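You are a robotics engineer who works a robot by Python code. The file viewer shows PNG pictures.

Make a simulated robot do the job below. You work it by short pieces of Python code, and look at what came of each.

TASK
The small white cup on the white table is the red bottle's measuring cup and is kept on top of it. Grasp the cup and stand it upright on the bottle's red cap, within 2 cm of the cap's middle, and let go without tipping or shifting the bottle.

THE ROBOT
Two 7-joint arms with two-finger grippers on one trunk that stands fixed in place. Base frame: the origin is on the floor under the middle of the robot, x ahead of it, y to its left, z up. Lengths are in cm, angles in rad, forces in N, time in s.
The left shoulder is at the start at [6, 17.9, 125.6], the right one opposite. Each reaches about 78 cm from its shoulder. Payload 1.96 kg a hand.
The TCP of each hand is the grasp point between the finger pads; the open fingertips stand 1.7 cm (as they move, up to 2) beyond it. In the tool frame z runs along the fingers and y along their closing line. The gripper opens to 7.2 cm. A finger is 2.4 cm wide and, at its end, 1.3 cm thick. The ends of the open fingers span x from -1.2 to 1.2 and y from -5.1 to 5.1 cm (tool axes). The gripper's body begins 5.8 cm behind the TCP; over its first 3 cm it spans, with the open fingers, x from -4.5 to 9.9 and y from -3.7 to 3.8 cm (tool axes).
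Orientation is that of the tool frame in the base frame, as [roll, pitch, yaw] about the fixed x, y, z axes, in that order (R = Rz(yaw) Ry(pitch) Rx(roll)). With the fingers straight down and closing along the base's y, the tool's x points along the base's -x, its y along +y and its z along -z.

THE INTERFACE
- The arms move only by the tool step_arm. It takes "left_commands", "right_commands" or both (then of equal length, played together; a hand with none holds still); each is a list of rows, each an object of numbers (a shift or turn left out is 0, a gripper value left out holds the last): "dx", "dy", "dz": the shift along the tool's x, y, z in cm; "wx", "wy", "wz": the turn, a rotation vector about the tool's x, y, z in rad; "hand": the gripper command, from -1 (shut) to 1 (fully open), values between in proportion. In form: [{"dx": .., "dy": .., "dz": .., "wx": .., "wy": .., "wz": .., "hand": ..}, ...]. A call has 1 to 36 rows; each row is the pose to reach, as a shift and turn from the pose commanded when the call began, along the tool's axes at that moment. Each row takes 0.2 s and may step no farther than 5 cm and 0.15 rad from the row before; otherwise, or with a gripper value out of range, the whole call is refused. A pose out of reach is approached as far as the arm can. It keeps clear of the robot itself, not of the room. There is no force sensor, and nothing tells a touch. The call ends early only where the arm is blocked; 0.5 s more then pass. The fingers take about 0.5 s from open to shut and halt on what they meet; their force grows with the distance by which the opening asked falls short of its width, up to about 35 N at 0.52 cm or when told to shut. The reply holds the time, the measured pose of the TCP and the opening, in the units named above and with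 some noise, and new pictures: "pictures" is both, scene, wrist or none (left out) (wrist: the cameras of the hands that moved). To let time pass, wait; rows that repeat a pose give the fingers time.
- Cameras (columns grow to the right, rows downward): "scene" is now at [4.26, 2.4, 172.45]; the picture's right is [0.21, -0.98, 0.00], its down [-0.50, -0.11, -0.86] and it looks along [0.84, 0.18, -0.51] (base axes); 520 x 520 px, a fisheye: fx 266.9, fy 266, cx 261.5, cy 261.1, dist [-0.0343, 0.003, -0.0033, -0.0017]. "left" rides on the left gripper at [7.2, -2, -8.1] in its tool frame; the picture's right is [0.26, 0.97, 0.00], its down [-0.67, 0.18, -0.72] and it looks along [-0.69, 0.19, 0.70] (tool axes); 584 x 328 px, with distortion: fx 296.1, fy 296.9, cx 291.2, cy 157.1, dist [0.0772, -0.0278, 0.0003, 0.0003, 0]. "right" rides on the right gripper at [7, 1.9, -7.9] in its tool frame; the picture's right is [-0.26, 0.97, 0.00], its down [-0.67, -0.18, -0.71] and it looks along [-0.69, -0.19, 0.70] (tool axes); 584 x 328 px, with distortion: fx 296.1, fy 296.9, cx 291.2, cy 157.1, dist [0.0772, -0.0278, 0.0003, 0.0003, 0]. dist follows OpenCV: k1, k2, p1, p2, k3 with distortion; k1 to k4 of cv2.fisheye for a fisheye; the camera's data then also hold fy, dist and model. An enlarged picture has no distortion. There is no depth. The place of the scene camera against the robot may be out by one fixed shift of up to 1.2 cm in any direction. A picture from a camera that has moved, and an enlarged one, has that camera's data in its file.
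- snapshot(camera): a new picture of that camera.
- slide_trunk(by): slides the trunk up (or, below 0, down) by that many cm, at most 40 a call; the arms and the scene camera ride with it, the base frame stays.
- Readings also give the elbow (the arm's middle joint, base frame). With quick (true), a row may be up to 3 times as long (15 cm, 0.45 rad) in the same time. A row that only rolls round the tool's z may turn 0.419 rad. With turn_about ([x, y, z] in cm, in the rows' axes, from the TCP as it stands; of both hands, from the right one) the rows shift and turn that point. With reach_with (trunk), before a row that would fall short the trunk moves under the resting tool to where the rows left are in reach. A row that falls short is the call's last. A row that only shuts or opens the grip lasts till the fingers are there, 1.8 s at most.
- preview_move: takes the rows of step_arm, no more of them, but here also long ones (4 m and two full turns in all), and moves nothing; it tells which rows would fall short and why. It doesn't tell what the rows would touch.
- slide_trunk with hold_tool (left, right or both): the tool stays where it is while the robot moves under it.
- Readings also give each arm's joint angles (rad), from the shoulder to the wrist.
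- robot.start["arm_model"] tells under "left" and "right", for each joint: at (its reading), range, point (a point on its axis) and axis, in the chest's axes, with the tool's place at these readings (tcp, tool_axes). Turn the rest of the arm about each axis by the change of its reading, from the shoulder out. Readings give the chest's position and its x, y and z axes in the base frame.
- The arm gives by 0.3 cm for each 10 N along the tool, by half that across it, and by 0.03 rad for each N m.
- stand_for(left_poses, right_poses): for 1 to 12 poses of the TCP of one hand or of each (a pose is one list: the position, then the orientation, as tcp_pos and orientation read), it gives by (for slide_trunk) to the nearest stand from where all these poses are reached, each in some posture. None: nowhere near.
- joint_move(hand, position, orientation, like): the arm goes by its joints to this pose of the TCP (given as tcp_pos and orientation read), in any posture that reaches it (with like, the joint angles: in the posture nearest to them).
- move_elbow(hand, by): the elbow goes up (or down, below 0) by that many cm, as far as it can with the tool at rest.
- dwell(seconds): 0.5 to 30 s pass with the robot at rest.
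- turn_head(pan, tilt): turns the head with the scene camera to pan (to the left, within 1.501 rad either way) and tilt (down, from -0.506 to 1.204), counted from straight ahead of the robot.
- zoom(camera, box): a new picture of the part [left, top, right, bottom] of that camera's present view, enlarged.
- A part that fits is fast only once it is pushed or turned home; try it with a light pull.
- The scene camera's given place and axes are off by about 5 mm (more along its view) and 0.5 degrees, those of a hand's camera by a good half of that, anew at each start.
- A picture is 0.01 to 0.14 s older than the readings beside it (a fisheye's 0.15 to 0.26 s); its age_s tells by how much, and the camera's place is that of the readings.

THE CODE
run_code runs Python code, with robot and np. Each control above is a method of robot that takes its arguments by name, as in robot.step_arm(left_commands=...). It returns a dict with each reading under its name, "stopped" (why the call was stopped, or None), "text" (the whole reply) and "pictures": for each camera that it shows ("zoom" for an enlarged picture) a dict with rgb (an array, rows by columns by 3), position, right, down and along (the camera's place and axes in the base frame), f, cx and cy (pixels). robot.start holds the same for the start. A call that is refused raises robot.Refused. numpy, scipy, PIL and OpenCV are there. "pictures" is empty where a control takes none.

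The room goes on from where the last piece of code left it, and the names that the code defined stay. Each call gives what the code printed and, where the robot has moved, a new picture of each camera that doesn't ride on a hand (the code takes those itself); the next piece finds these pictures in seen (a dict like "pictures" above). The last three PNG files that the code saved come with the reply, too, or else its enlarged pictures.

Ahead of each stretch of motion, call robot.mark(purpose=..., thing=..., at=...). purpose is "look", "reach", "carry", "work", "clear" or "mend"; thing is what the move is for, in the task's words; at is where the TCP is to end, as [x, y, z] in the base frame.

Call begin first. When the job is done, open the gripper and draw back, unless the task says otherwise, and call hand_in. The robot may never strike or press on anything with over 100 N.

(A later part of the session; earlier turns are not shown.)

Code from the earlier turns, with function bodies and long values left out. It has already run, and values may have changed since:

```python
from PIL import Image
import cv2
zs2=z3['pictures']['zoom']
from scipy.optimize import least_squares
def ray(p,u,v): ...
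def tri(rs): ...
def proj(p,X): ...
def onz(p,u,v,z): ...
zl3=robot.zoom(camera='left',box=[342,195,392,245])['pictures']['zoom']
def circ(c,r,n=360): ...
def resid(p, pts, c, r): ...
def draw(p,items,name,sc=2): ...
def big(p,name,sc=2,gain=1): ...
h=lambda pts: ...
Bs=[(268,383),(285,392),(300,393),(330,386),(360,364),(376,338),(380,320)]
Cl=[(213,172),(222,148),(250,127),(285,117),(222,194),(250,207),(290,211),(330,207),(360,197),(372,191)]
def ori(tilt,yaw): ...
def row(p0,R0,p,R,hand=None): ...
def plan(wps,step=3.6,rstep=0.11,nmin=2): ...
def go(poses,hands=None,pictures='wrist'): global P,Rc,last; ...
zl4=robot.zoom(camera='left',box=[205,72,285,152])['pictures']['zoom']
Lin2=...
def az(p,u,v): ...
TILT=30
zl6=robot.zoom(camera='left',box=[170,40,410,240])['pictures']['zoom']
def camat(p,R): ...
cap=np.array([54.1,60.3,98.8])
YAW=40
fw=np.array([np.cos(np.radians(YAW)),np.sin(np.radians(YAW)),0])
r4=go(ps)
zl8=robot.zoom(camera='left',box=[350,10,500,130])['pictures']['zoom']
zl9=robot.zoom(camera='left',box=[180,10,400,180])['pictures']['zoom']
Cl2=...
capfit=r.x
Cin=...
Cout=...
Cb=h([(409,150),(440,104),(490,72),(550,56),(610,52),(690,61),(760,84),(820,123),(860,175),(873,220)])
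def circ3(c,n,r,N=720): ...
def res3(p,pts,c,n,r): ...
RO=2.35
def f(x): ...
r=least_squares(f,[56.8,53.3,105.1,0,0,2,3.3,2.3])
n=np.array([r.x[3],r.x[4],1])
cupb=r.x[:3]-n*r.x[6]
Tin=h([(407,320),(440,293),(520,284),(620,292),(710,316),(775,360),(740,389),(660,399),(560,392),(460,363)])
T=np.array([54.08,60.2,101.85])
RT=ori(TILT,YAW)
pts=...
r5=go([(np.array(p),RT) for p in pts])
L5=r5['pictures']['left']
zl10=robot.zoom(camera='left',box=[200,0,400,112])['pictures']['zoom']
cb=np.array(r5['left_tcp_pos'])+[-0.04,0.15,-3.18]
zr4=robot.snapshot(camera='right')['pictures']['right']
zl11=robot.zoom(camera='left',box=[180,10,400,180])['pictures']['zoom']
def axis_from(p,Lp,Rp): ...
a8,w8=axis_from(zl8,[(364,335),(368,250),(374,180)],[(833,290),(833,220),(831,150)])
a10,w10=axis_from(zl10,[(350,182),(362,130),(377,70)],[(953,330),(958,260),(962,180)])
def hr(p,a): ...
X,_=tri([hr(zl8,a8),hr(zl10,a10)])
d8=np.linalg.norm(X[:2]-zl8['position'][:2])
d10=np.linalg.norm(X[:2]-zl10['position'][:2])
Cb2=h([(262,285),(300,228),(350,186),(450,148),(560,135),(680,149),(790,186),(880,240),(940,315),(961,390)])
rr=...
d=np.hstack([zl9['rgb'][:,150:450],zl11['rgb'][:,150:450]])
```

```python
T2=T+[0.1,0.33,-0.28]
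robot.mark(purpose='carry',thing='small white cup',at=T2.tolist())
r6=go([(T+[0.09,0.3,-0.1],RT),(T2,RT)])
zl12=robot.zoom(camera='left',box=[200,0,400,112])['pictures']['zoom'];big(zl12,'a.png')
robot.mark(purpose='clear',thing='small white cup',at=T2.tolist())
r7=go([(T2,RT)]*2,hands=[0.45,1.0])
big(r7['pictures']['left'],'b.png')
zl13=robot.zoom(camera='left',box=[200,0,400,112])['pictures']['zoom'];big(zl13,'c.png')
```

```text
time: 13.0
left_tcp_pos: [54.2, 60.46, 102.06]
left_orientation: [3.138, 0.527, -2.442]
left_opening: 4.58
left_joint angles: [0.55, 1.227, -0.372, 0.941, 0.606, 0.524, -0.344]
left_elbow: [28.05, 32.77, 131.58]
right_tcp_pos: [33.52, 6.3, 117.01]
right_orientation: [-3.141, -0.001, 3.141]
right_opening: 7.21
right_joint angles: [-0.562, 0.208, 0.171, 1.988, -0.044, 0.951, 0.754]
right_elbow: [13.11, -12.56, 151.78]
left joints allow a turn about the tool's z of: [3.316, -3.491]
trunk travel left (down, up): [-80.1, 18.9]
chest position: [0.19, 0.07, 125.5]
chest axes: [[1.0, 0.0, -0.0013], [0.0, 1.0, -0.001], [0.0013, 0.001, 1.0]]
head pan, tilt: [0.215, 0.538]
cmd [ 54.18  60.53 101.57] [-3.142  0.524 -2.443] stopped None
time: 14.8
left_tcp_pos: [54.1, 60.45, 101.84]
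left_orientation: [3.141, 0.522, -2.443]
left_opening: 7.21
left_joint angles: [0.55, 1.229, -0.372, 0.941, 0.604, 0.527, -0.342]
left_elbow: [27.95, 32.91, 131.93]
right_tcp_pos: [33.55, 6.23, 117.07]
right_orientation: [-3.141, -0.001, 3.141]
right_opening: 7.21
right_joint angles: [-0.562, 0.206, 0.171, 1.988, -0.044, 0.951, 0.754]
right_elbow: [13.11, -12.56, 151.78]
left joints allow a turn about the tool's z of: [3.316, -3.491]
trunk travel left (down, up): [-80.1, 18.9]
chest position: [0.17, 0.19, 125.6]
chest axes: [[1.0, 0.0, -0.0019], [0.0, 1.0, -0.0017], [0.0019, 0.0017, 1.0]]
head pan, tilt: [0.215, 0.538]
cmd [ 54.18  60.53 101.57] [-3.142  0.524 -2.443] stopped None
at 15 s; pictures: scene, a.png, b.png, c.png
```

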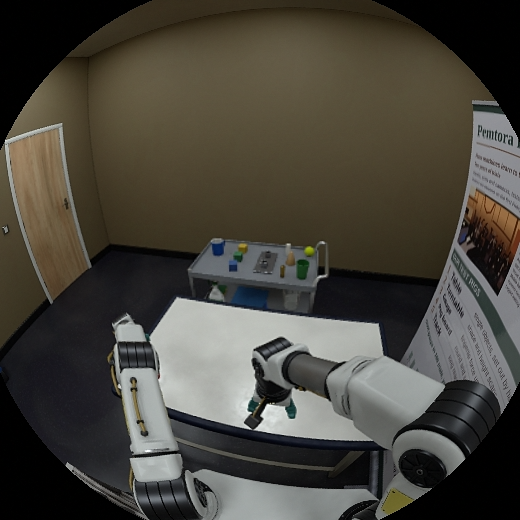

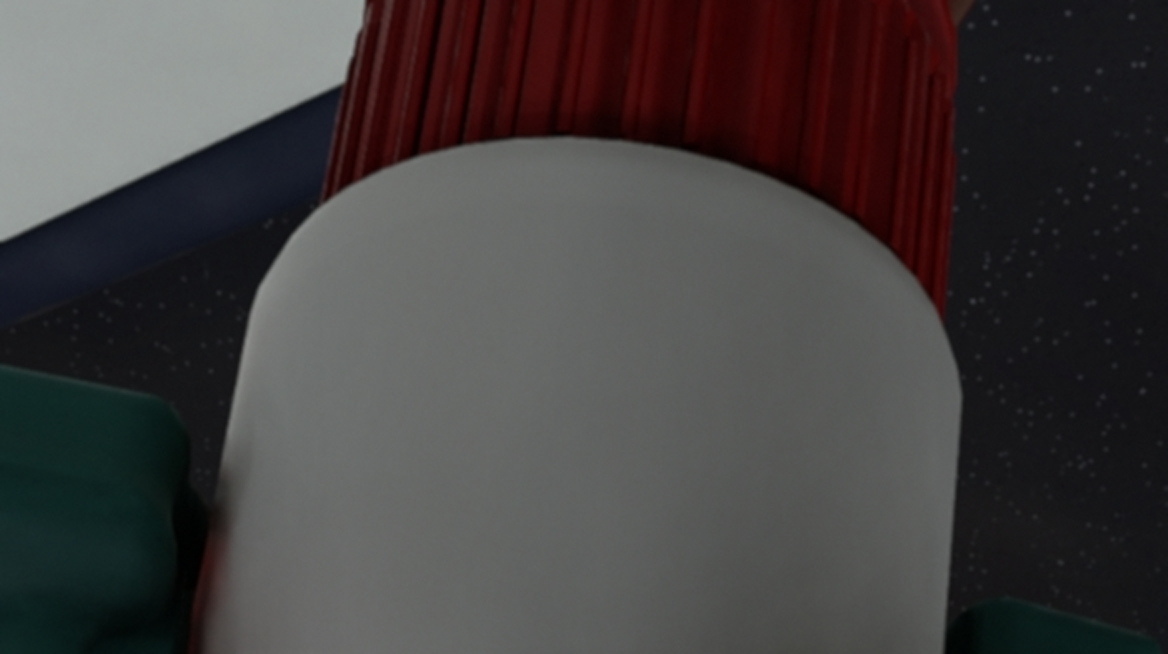

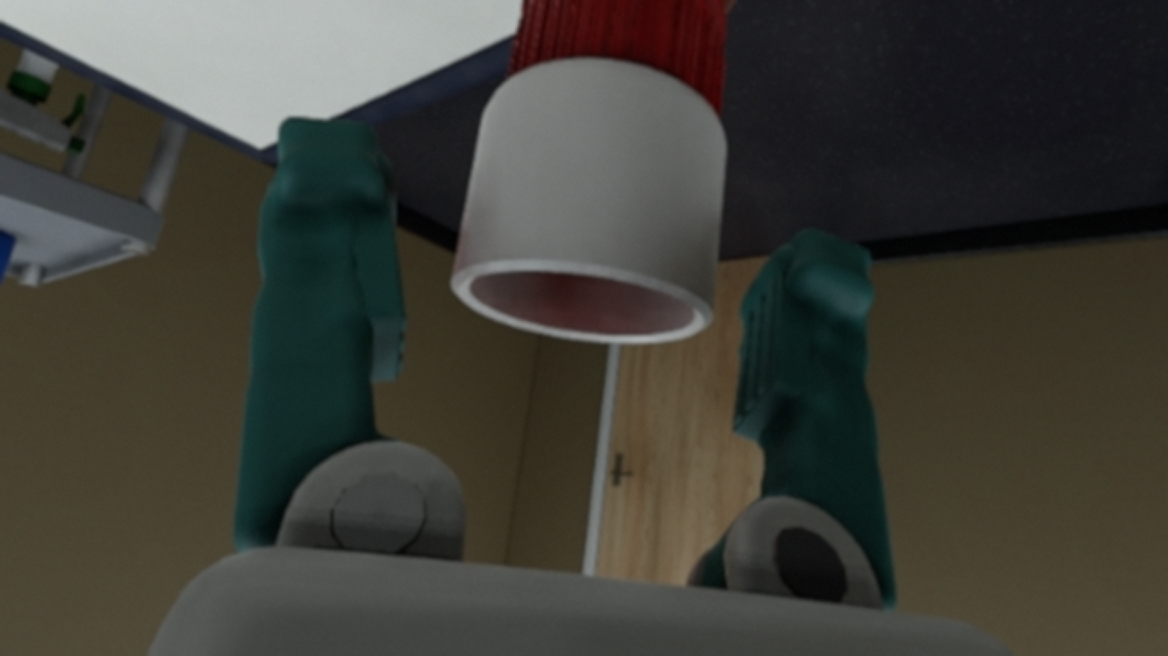

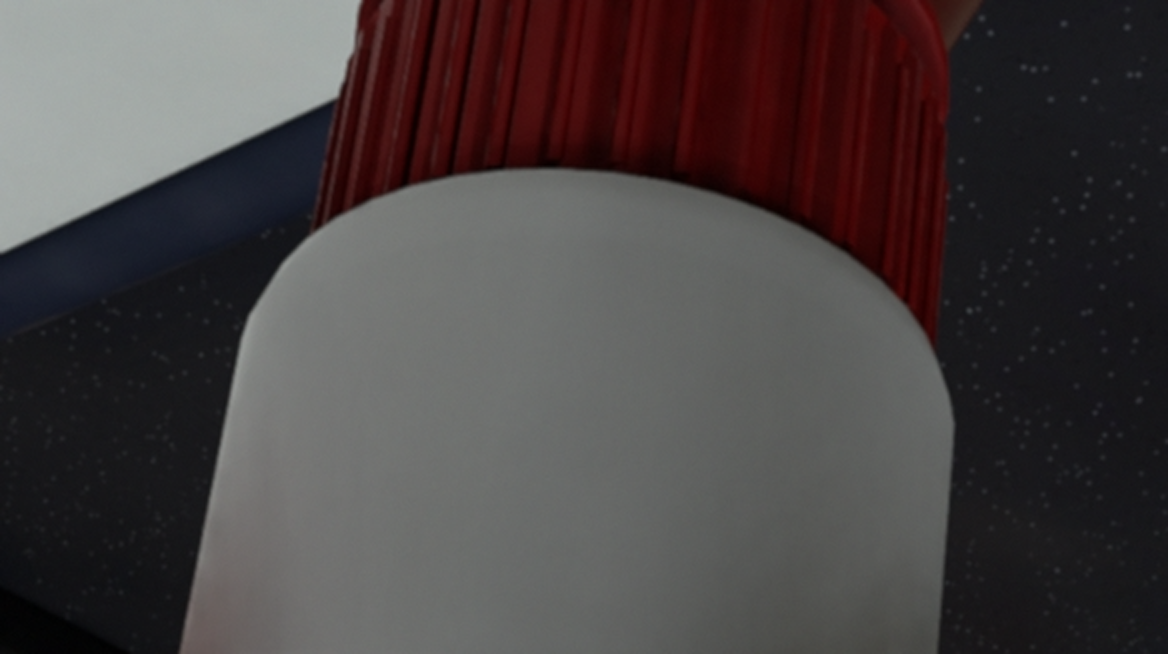

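```python
E=T2-19*fw+[0,0,10]
robot.mark(purpose='clear',thing='small white cup',at=E.tolist())
ps=plan([(T2-5*fw+[0,0,3.5],RT),(E,ori(18,YAW))],step=3.0);print(len(ps),E)
r8=go(ps)
L8=r8['pictures']['left'];big(L8,'a.png')
c0=proj(L8,[54.1,60.4,96])[0];print(c0)
zl14=robot.zoom(camera='left',box=[int(c0[0]-110),max(0,int(c0[1]-75)),int(c0[0]+110),int(c0[1]+65)])['pictures']['zoom'];big(zl14,'b.png')
zs5=robot.zoom(camera='scene',box=[110,320,180,390])['pictures']['zoom'];big(zs5,'c.png',sc=1)
```

```text
9 [ 39.62515558  48.31703542 111.57      ]
time: 17.1
left_tcp_pos: [39.64, 48.16, 111.75]
left_orientation: [-3.142, 0.317, -2.447]
left_opening: 7.21
left_joint angles: [0.305, 0.469, -0.506, 1.915, 0.471, 0.529, -0.408]
left_elbow: [19.69, 24.06, 148.46]
right_tcp_pos: [33.55, 6.25, 117.08]
right_orientation: [-3.139, -0.001, 3.141]
right_opening: 7.21
right_joint angles: [-0.562, 0.211, 0.171, 1.984, -0.045, 0.949, 0.756]
right_elbow: [13.11, -12.51, 151.13]
left joints allow a turn about the tool's z of: [3.84, -3.84]
trunk travel left (down, up): [-80.1, 18.9]
chest position: [0.18, 0.22, 125.6]
chest axes: [[1.0, 0.0, -0.0013], [0.0, 1.0, -0.0014], [0.0013, 0.0014, 1.0]]
head pan, tilt: [0.215, 0.538]
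cmd [ 39.63  48.32 111.57] [-3.142  0.314 -2.443] stopped None
[262.28320609 100.20450102]
at 17 s; pictures: scene, a.png, b.png, c.png
```

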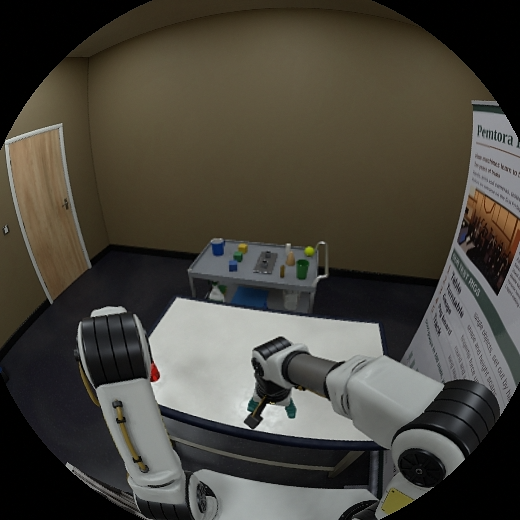

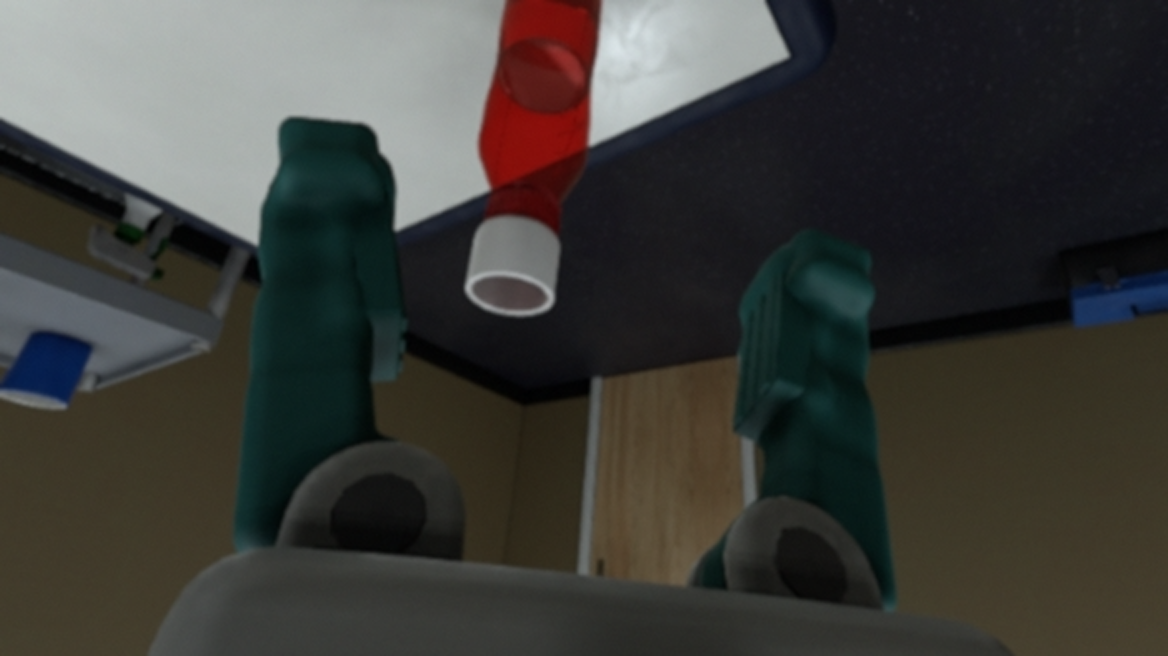

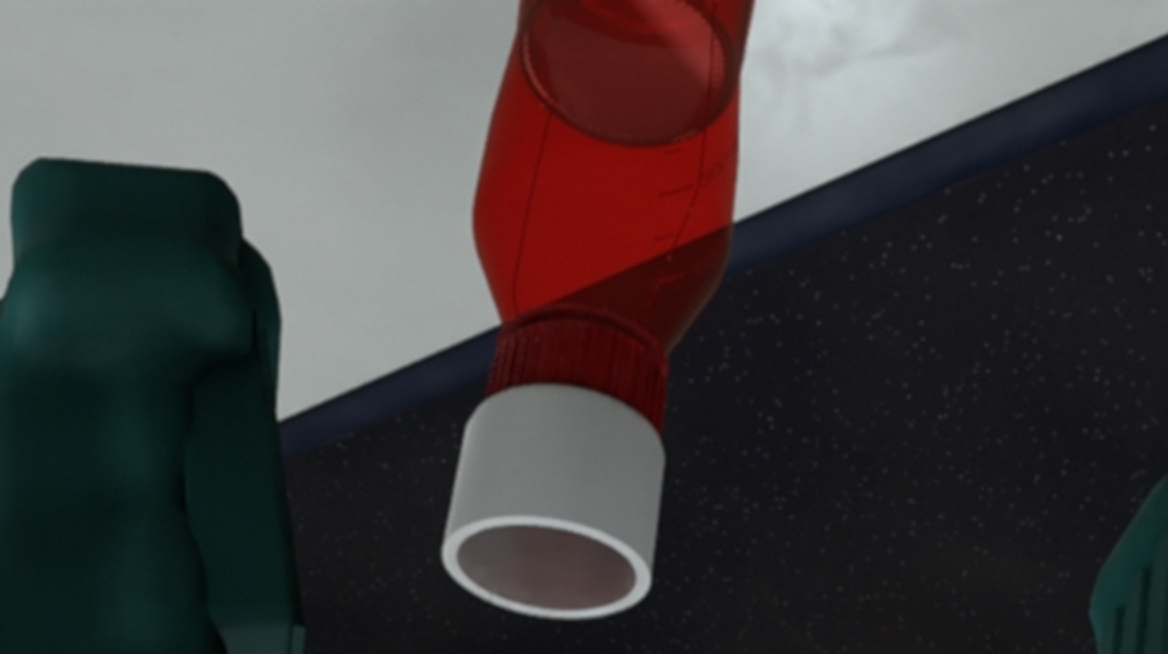

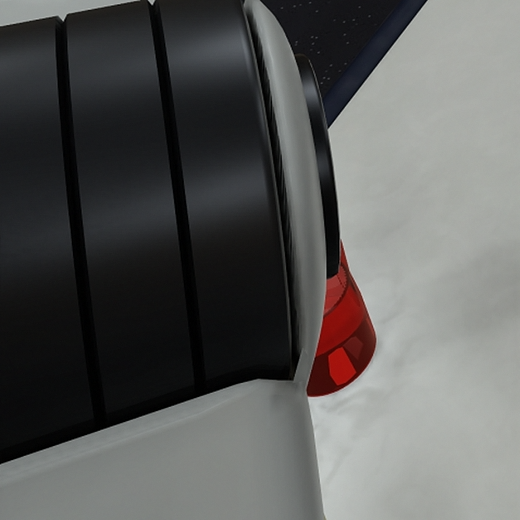

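```python
Fin=h([(457,556),(480,531),(530,524),(590,535),(628,561),(636,581),(615,603),(570,610),(510,601),(470,579)])
for zc in (102.1,102.3):
    rr=least_squares(lambda x:resid(zl14,Fin,[x[0],x[1],zc],x[2]),[54,60,2]);print('cup rim',zc,rr.x.round(2))
ac,wc=axis_from(zl14,[(445,535),(455,480),(464,440)],[(653,560),(659,510),(664,465)])
ap,wp=axis_from(zl14,[(487,390),(494,355)],[(662,425),(667,380)])
print('side offset cup-cap cm',np.radians(ac-ap)*np.linalg.norm(cap[:2]-zl14['position'][:2]))
zs6=robot.zoom(camera='scene',box=[120,335,175,390])['pictures']['zoom']
base=np.array([onz(zs2,u_,v_,78.3) for u_,v_ in Bs])
draw(zs6,[(base,(0,255,0))],'a.png')
```

```text
cup rim 102.1 [54.28 60.56  2.03]
cup rim 102.3 [54.  60.3  2. ]
side offset cup-cap cm -0.07299328531597891
at 17 s; pictures: a.png
```

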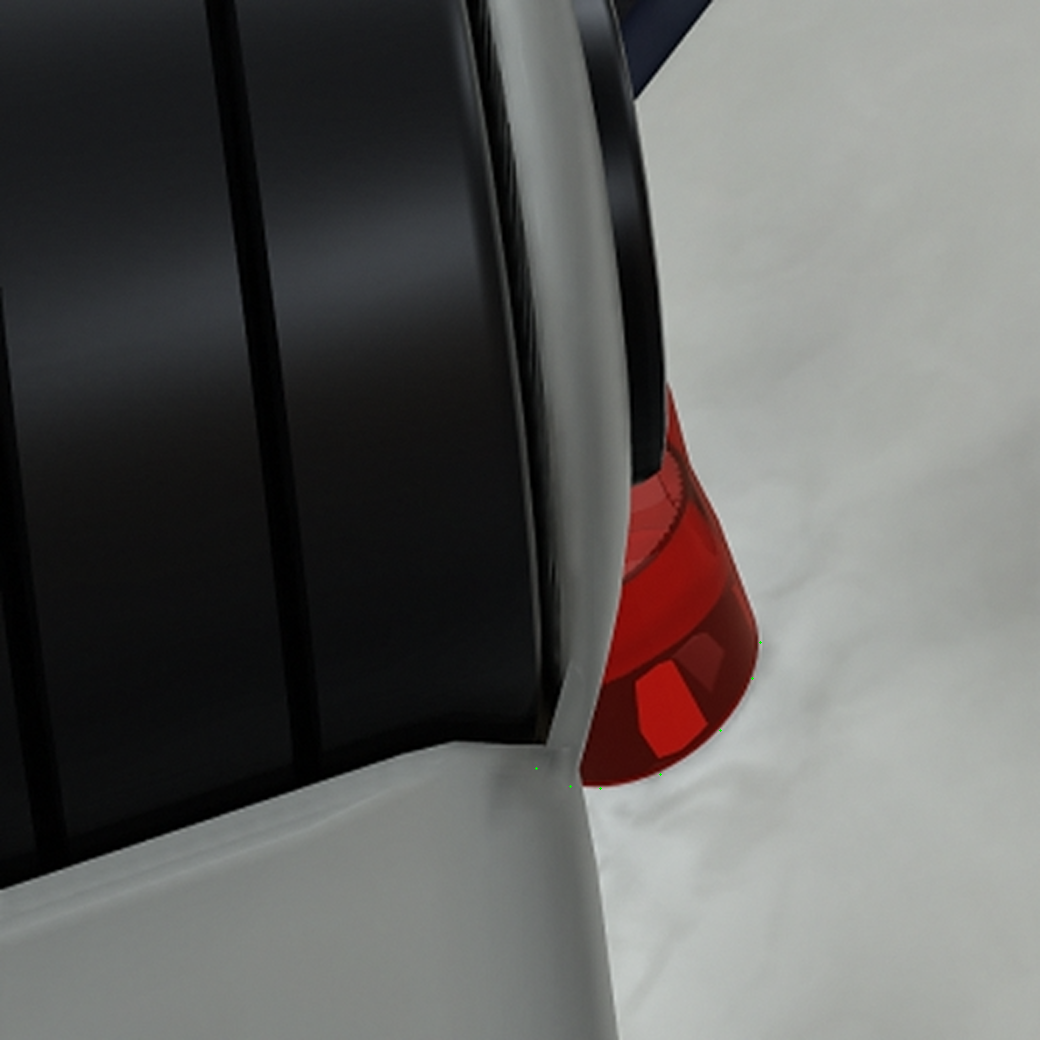

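Request:
hand_in()

```text
Handed in.
```

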